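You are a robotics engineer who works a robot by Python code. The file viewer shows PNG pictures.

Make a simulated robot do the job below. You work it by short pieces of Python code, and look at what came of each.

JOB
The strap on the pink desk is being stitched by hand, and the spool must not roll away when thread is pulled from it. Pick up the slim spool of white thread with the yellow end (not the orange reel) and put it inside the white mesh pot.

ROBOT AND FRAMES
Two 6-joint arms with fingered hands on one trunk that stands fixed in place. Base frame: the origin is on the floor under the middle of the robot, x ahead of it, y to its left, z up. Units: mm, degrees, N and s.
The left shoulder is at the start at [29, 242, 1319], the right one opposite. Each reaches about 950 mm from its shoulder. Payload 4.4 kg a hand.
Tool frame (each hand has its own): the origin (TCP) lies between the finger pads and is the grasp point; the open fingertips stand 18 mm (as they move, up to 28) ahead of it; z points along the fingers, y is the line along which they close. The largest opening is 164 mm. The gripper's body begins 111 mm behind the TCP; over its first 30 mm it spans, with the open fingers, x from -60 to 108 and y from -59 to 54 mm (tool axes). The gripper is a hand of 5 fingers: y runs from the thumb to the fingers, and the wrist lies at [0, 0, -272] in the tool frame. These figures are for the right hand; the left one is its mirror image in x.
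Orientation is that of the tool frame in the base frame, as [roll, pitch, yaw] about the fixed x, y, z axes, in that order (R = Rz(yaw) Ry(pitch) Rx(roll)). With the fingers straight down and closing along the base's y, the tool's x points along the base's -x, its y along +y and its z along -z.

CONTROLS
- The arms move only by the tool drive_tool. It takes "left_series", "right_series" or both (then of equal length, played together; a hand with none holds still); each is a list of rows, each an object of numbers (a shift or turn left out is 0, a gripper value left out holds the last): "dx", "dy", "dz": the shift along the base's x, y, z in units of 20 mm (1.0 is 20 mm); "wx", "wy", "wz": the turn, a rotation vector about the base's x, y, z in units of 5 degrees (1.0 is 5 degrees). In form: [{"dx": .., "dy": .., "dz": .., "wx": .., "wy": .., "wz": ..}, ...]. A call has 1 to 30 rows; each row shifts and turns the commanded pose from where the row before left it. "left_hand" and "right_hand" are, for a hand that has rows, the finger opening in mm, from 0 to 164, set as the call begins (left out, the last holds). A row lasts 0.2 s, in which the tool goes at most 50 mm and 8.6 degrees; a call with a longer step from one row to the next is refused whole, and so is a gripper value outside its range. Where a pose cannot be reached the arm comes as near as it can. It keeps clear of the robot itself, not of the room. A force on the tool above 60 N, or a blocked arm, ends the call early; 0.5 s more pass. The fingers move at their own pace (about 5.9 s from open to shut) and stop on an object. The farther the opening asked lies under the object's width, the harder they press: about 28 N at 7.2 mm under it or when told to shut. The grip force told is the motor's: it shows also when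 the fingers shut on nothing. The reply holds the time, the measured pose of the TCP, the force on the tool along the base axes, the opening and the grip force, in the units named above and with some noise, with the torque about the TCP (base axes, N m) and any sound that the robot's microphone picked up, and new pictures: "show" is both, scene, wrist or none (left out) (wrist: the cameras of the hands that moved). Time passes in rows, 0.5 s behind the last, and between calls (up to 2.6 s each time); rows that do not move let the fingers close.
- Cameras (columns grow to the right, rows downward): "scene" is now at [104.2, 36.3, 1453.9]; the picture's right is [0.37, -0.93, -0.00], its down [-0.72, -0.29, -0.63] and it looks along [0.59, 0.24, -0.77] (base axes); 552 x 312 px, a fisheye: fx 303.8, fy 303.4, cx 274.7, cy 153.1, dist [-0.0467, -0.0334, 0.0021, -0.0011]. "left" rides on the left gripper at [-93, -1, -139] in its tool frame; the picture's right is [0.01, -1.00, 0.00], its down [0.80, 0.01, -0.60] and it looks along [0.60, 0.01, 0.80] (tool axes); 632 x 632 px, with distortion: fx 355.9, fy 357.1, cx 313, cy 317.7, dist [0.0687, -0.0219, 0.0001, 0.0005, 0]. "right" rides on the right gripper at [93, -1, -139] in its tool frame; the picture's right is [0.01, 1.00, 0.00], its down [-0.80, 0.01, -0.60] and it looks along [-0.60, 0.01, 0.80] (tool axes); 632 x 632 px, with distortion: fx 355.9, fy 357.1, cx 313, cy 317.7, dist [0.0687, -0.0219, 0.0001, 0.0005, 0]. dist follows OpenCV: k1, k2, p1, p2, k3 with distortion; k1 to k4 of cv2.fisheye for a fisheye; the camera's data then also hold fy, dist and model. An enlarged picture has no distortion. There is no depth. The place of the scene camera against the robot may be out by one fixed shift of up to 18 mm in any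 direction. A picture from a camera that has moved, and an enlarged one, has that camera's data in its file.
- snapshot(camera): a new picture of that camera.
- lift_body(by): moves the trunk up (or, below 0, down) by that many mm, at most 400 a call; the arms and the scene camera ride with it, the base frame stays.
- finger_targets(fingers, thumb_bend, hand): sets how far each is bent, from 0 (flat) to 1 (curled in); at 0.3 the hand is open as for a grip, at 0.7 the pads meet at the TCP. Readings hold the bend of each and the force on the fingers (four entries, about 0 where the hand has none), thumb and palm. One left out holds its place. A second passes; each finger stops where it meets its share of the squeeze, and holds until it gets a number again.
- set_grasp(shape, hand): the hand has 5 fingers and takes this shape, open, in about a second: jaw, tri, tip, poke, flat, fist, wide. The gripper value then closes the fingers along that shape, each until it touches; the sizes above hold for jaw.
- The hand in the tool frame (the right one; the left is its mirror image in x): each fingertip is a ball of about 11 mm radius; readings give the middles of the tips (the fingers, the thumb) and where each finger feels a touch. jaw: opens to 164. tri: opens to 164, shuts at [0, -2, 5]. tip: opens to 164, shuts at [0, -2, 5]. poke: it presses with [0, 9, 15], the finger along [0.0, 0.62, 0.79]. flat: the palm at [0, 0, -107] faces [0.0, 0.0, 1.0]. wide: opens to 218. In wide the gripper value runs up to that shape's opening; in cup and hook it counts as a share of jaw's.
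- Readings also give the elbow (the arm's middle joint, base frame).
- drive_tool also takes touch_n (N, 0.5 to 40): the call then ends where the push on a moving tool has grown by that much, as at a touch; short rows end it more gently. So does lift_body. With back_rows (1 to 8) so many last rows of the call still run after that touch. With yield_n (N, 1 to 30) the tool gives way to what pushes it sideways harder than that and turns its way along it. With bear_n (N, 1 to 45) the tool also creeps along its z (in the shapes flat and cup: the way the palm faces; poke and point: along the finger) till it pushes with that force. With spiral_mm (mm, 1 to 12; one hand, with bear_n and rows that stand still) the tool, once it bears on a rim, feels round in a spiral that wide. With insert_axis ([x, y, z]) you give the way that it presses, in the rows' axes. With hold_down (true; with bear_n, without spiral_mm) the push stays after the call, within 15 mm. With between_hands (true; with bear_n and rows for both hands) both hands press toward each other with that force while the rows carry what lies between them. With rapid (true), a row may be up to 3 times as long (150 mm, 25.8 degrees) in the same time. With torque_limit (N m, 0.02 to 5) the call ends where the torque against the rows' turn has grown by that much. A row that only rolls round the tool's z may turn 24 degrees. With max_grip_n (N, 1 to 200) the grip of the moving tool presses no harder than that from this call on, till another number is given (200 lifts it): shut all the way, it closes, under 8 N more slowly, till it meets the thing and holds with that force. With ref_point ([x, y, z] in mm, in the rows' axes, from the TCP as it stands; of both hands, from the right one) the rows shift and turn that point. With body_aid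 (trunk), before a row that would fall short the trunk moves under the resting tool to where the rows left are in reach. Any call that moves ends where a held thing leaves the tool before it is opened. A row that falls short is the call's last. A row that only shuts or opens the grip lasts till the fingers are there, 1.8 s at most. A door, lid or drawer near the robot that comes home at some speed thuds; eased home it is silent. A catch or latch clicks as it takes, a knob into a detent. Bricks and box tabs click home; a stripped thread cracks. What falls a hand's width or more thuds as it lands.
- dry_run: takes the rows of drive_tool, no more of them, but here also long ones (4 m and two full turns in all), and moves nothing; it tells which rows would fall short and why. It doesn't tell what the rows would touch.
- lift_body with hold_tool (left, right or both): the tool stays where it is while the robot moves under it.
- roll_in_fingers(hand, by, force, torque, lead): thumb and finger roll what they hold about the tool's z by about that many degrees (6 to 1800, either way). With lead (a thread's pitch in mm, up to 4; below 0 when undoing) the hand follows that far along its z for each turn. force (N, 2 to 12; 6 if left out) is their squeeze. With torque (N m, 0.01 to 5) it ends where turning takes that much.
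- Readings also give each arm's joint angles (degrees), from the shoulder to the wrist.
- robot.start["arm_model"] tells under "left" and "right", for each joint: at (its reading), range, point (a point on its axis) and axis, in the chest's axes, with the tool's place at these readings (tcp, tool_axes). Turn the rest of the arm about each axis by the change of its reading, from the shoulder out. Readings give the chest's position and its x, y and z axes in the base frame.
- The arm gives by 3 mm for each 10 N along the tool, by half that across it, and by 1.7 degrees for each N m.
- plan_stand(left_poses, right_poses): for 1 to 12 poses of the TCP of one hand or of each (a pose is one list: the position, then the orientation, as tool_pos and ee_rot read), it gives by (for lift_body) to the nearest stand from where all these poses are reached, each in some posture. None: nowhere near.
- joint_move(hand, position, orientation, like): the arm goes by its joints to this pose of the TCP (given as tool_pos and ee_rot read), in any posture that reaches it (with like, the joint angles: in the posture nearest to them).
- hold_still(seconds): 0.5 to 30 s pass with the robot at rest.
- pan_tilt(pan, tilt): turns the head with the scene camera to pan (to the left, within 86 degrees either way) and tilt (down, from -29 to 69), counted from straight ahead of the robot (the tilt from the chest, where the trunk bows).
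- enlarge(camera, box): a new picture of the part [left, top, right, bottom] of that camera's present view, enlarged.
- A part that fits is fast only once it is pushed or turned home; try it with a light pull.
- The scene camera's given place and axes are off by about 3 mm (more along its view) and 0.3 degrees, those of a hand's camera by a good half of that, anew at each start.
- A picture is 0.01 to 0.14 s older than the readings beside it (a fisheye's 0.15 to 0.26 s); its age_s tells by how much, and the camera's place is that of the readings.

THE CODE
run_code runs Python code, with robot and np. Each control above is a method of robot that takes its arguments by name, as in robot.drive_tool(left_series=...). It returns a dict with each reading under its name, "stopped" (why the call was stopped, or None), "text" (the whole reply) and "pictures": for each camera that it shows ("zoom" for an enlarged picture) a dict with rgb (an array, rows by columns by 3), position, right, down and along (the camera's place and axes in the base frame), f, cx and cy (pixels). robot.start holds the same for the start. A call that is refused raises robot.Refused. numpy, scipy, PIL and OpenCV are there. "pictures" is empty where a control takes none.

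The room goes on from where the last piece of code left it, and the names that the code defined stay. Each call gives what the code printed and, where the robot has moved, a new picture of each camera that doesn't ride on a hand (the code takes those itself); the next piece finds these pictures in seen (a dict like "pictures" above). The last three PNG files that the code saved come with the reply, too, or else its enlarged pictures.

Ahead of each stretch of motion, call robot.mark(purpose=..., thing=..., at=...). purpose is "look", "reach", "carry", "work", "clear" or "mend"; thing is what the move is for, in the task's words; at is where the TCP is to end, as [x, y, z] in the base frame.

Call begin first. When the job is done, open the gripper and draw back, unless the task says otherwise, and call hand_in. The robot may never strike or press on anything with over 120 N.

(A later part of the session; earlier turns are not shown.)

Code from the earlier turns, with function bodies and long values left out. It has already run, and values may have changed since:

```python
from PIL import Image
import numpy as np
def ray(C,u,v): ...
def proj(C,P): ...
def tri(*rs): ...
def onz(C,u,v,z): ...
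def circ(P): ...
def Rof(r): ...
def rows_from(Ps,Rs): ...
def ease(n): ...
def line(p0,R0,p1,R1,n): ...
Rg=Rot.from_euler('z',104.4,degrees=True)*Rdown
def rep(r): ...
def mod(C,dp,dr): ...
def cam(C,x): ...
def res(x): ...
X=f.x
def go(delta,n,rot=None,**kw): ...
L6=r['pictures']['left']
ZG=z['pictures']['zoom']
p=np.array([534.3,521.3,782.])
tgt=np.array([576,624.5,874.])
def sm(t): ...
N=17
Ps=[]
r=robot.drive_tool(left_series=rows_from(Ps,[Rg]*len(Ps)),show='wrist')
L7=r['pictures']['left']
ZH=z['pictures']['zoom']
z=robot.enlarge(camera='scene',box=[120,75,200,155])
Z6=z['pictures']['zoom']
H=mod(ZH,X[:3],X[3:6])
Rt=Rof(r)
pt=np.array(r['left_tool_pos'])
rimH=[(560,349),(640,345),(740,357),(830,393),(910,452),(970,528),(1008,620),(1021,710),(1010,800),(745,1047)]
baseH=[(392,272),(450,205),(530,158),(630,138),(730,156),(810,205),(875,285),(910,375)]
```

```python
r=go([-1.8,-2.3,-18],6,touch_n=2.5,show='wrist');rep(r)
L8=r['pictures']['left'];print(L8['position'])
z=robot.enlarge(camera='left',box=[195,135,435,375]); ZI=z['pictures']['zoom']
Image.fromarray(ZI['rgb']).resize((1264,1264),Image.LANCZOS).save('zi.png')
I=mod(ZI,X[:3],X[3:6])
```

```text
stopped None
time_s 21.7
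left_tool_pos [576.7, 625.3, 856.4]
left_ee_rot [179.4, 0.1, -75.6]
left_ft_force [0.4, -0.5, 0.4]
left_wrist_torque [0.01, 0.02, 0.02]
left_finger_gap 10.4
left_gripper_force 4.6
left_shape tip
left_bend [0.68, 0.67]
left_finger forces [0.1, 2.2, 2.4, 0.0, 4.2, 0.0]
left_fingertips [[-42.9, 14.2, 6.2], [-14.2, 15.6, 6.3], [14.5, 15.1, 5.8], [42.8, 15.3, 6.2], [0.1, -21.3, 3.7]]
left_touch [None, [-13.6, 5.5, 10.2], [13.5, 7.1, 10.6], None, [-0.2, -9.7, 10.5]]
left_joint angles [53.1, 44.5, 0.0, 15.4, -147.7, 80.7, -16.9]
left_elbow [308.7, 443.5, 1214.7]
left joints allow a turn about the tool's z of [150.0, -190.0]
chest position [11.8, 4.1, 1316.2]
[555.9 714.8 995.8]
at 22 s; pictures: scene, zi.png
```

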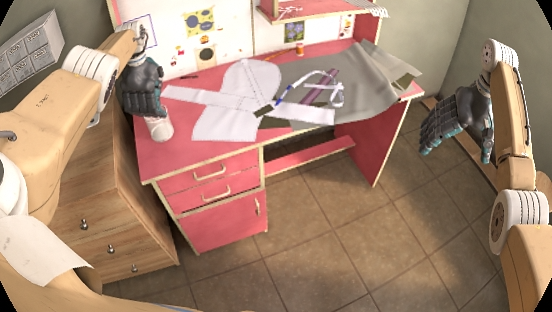

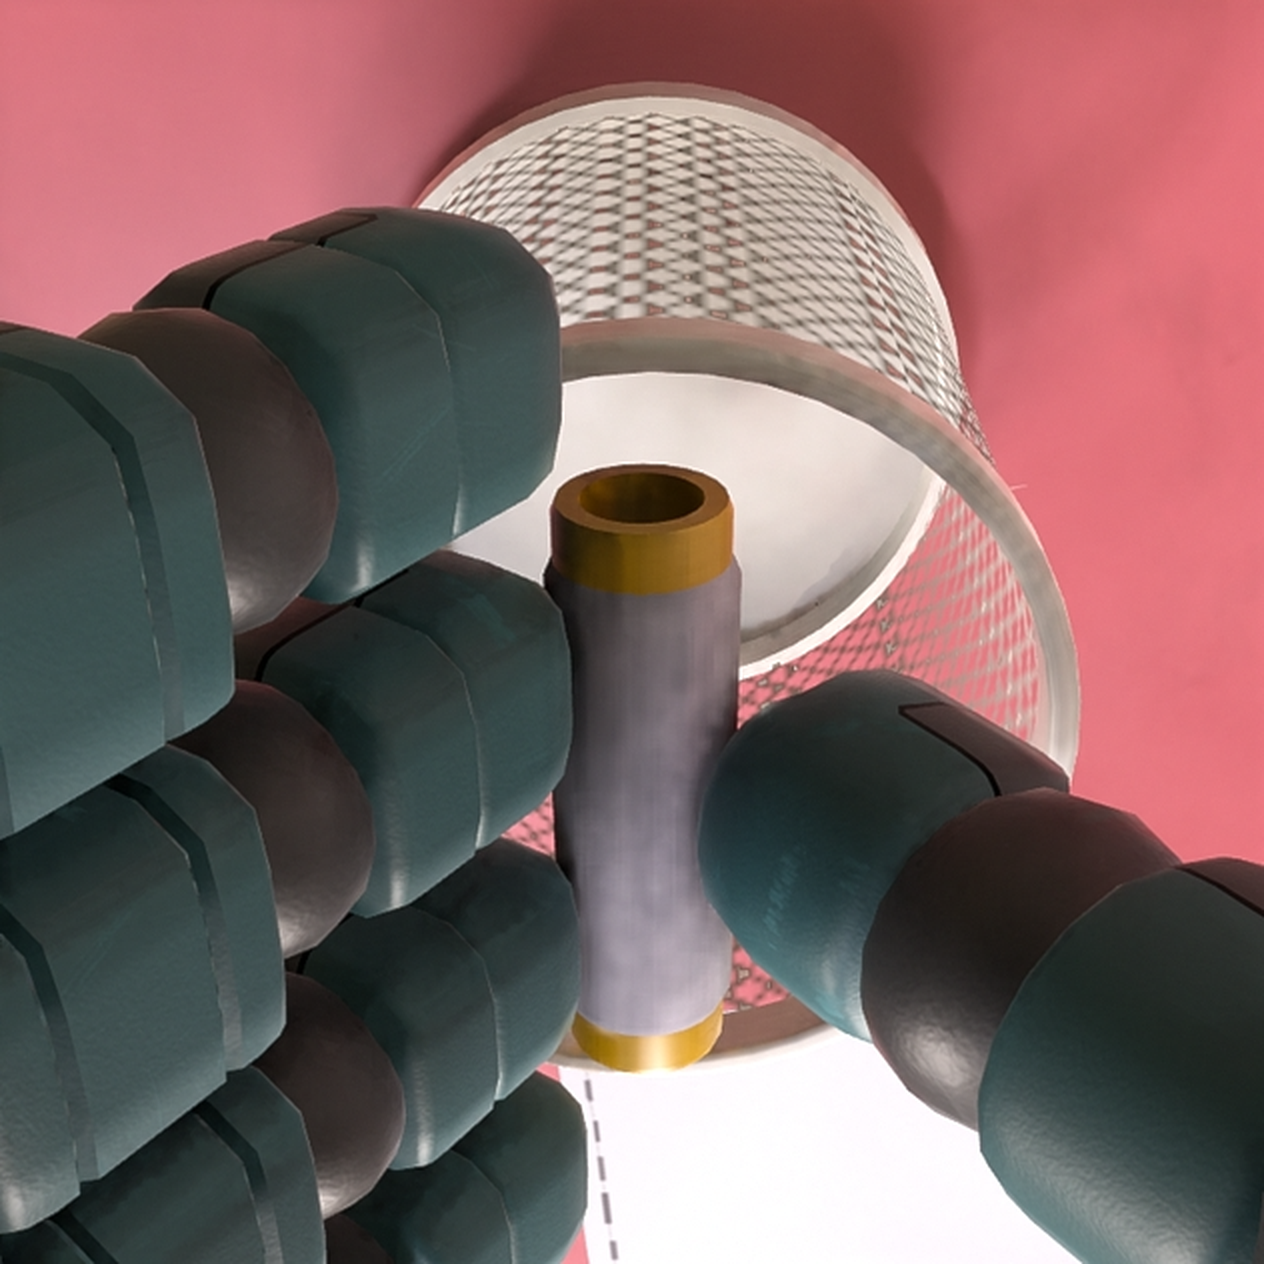

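```python
pt=np.array(r['left_tool_pos'])
rimI=[(562,329),(660,318),(780,331),(880,372),(965,440),(1030,525),(1070,620),(1080,700),(1072,780),(835,1031),(750,1060)]
c,e=circ(np.array([onz(I,u/2,v/2,834) for u,v in rimI]));print(c,e)
ends=[onz(I,642/2,498/2,pt[2]-13),onz(I,647/2,1025/2,pt[2]-13)]
dist=[np.linalg.norm(q[:2]-c[:2]) for q in ends];print(ends,dist)
assert max(dist)<33
robot.mark(purpose='clear',thing='slim spool of white thread',at=[float(v) for v in pt])
r=robot.drive_tool(left_series=[{}]*3,left_hand=30,show='wrist');print(r['text'])
z=robot.enlarge(camera='left',box=[195,135,435,375]); ZJ=z['pictures']['zoom']
Image.fromarray(ZJ['rgb']).save('zj.png')
z=robot.enlarge(camera='scene',box=[125,85,195,155])
Image.fromarray(z['pictures']['zoom']['rgb']).save('z7.png')
```

```text
[577.9 624.2  42. ] 0.37
[array([570.00607639, 652.93039278, 843.4       ]), array([584.44615242, 597.02275578, 843.4       ])] [np.float64(29.795125425132117), np.float64(27.954511535214955)]
time_s: 23.7
left_tool_pos: [576.7, 625.0, 856.4]
left_ee_rot: [179.4, 0.1, -75.6]
left_ft_force: [0.7, 0.0, 1.0]
left_mean force: [0.19, 0.14, 0.21]
left_wrist_torque: [0.04, 0.03, -0.01]
left_finger_gap: 28.3
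left_gripper_force: 0.2
left_shape: tip
left_bend: [0.63, 0.63]
left_finger forces: [0.0, 0.3, 0.2, 0.1, 0.0, 0.1]
left_fingertips: [[-42.3, 26.3, 6.8], [-14.5, 26.0, 7.2], [14.8, 25.4, 5.7], [42.6, 25.6, 7.6], [-0.1, -30.1, 3.9]]
left_joint angles: [53.1, 44.5, 0.0, 15.3, -147.6, 80.6, -16.9]
left_elbow: [306.0, 441.2, 1216.2]
right_tool_pos: [661.9, -241.7, 959.3]
right_ee_rot: [-179.8, -0.1, -179.9]
right_ft_force: [-0.2, 0.3, -0.6]
right_mean force: [0.01, 0.01, 0.05]
right_wrist_torque: [0.02, 0.0, -0.01]
right_finger_gap: 163.8
right_gripper_force: 0.1
right_shape: jaw
right_bend: [0.3, 0.3]
right_finger forces: [0.0, 0.0, 0.1, 0.0, 0.1, 0.0]
right_fingertips: [[42.8, 93.1, 6.7], [14.7, 93.5, 7.4], [-13.5, 94.0, 6.7], [-42.5, 93.4, 7.3], [-0.1, -95.7, 3.8]]
right_joint angles: [53.7, 14.9, 0.0, 60.2, 17.0, -111.7, -81.5]
right_elbow: [338.7, -279.4, 1144.0]
left joints allow a turn about the tool's z of: [150.0, -190.0]
trunk travel left (down, up): [-570.0, 172.0]
chest position: [11.9, 3.9, 1316.2]
chest axes: [[0.9999, 0.0, -0.0154], [0.0, 1.0, -0.0022], [0.0154, 0.0022, 0.9999]]
head pan, tilt: [21.9, 50.3]
heard: thud
at 24 s; pictures: scene, zj.png, z7.png
```

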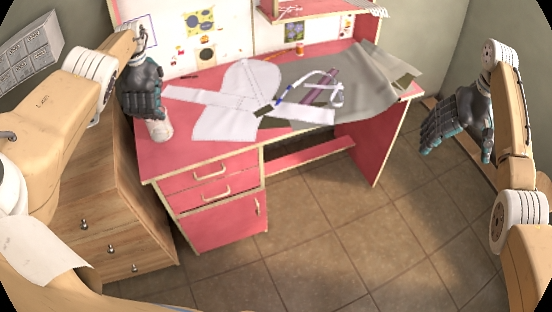

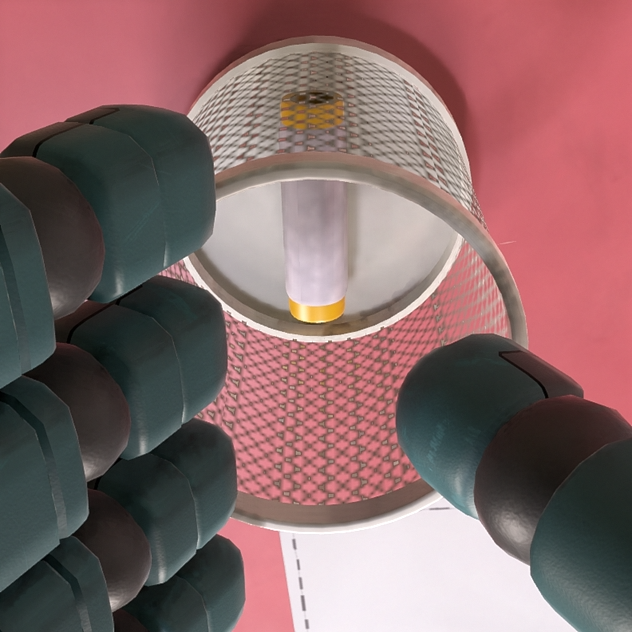

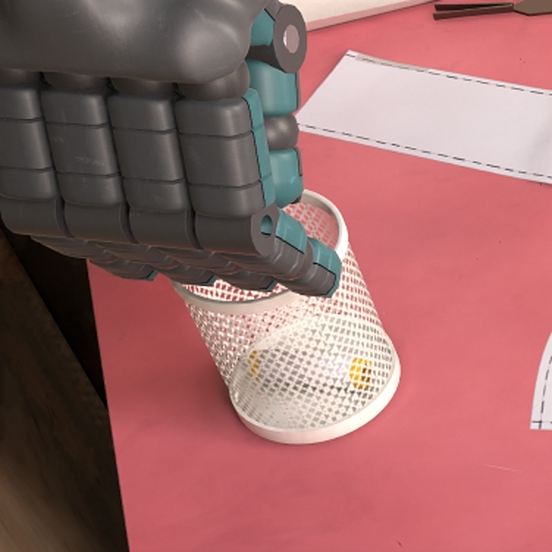

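```python
tgt=np.array([485,535,965.]);robot.mark(purpose='clear',thing='white mesh pot',at=tgt.tolist())
N=12;Ps=[]
for i in range(N+1):
    q=pt.copy();q[:2]+=(tgt-pt)[:2]*sm((i-3)/9);q[2]+=(tgt[2]-pt[2])*sm(i/11);Ps.append(q)
r=robot.drive_tool(left_series=rows_from(Ps,[Rg]*len(Ps)),left_hand=90,show='wrist');rep(r);print('heard' in r['text'])
Image.fromarray(r['pictures']['left']['rgb']).save('l9.png')
z=robot.enlarge(camera='scene',box=[136,98,196,158]);Image.fromarray(z['pictures']['zoom']['rgb']).save('z8.png')
z=robot.enlarge(camera='scene',box=[120,0,430,200]);Image.fromarray(z['pictures']['zoom']['rgb']).save('z9.png')
```

```text
stopped None
time_s 26.9
left_tool_pos [483.4, 532.6, 965.5]
left_ee_rot [179.7, -0.1, -75.6]
left_ft_force [-0.4, 0.7, -0.9]
left_wrist_torque [-0.01, 0.03, 0.02]
left_finger_gap 90.6
left_gripper_force 0.0
left_shape tip
left_bend [0.48, 0.47]
left_finger forces [0.1, 0.0, 0.1, 0.0, 0.1, 0.0]
left_fingertips [[-42.6, 56.0, 7.4], [-14.5, 55.7, 7.4], [14.9, 56.6, 6.4], [42.8, 56.2, 7.2], [0.5, -58.8, 4.7]]
left_joint angles [22.1, 56.3, 0.0, 87.0, -123.4, 108.9, 18.5]
left_elbow [160.2, 528.4, 1154.0]
left joints allow a turn about the tool's z of [190.0, -150.0]
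chest position [10.9, 2.7, 1316.7]
False
at 27 s; pictures: scene, l9.png, z8.png, z9.png
```

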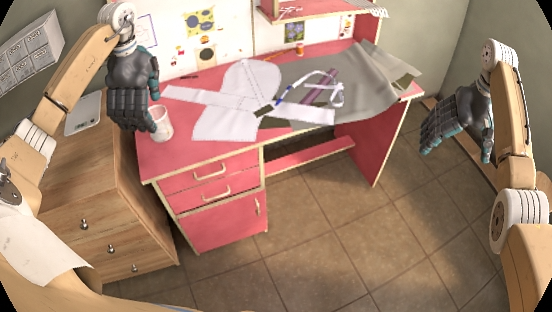

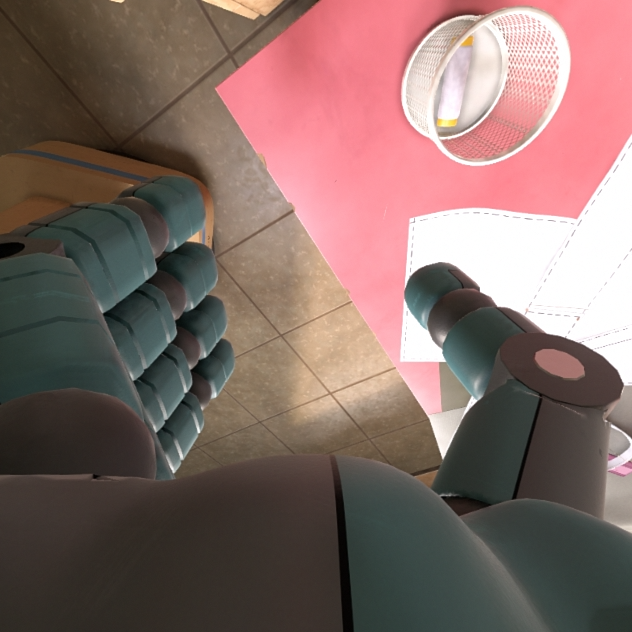

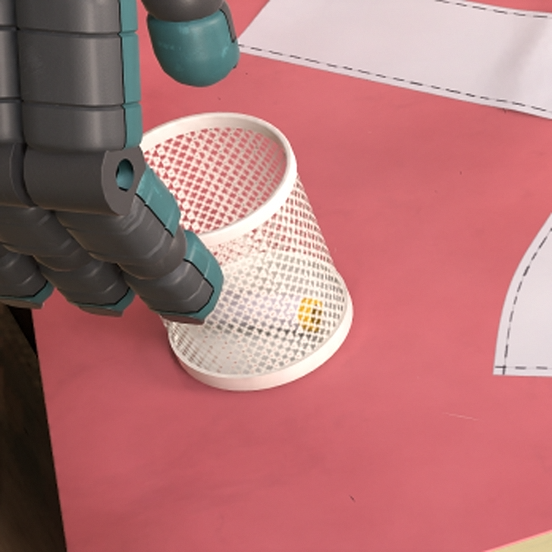

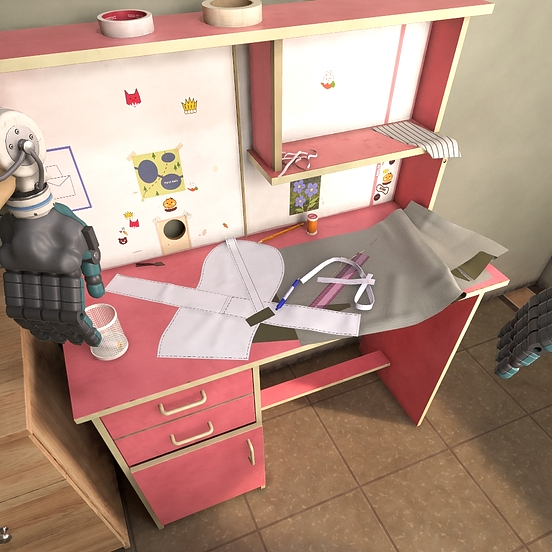

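Request:
hand_in()

```text
Handed in.
```

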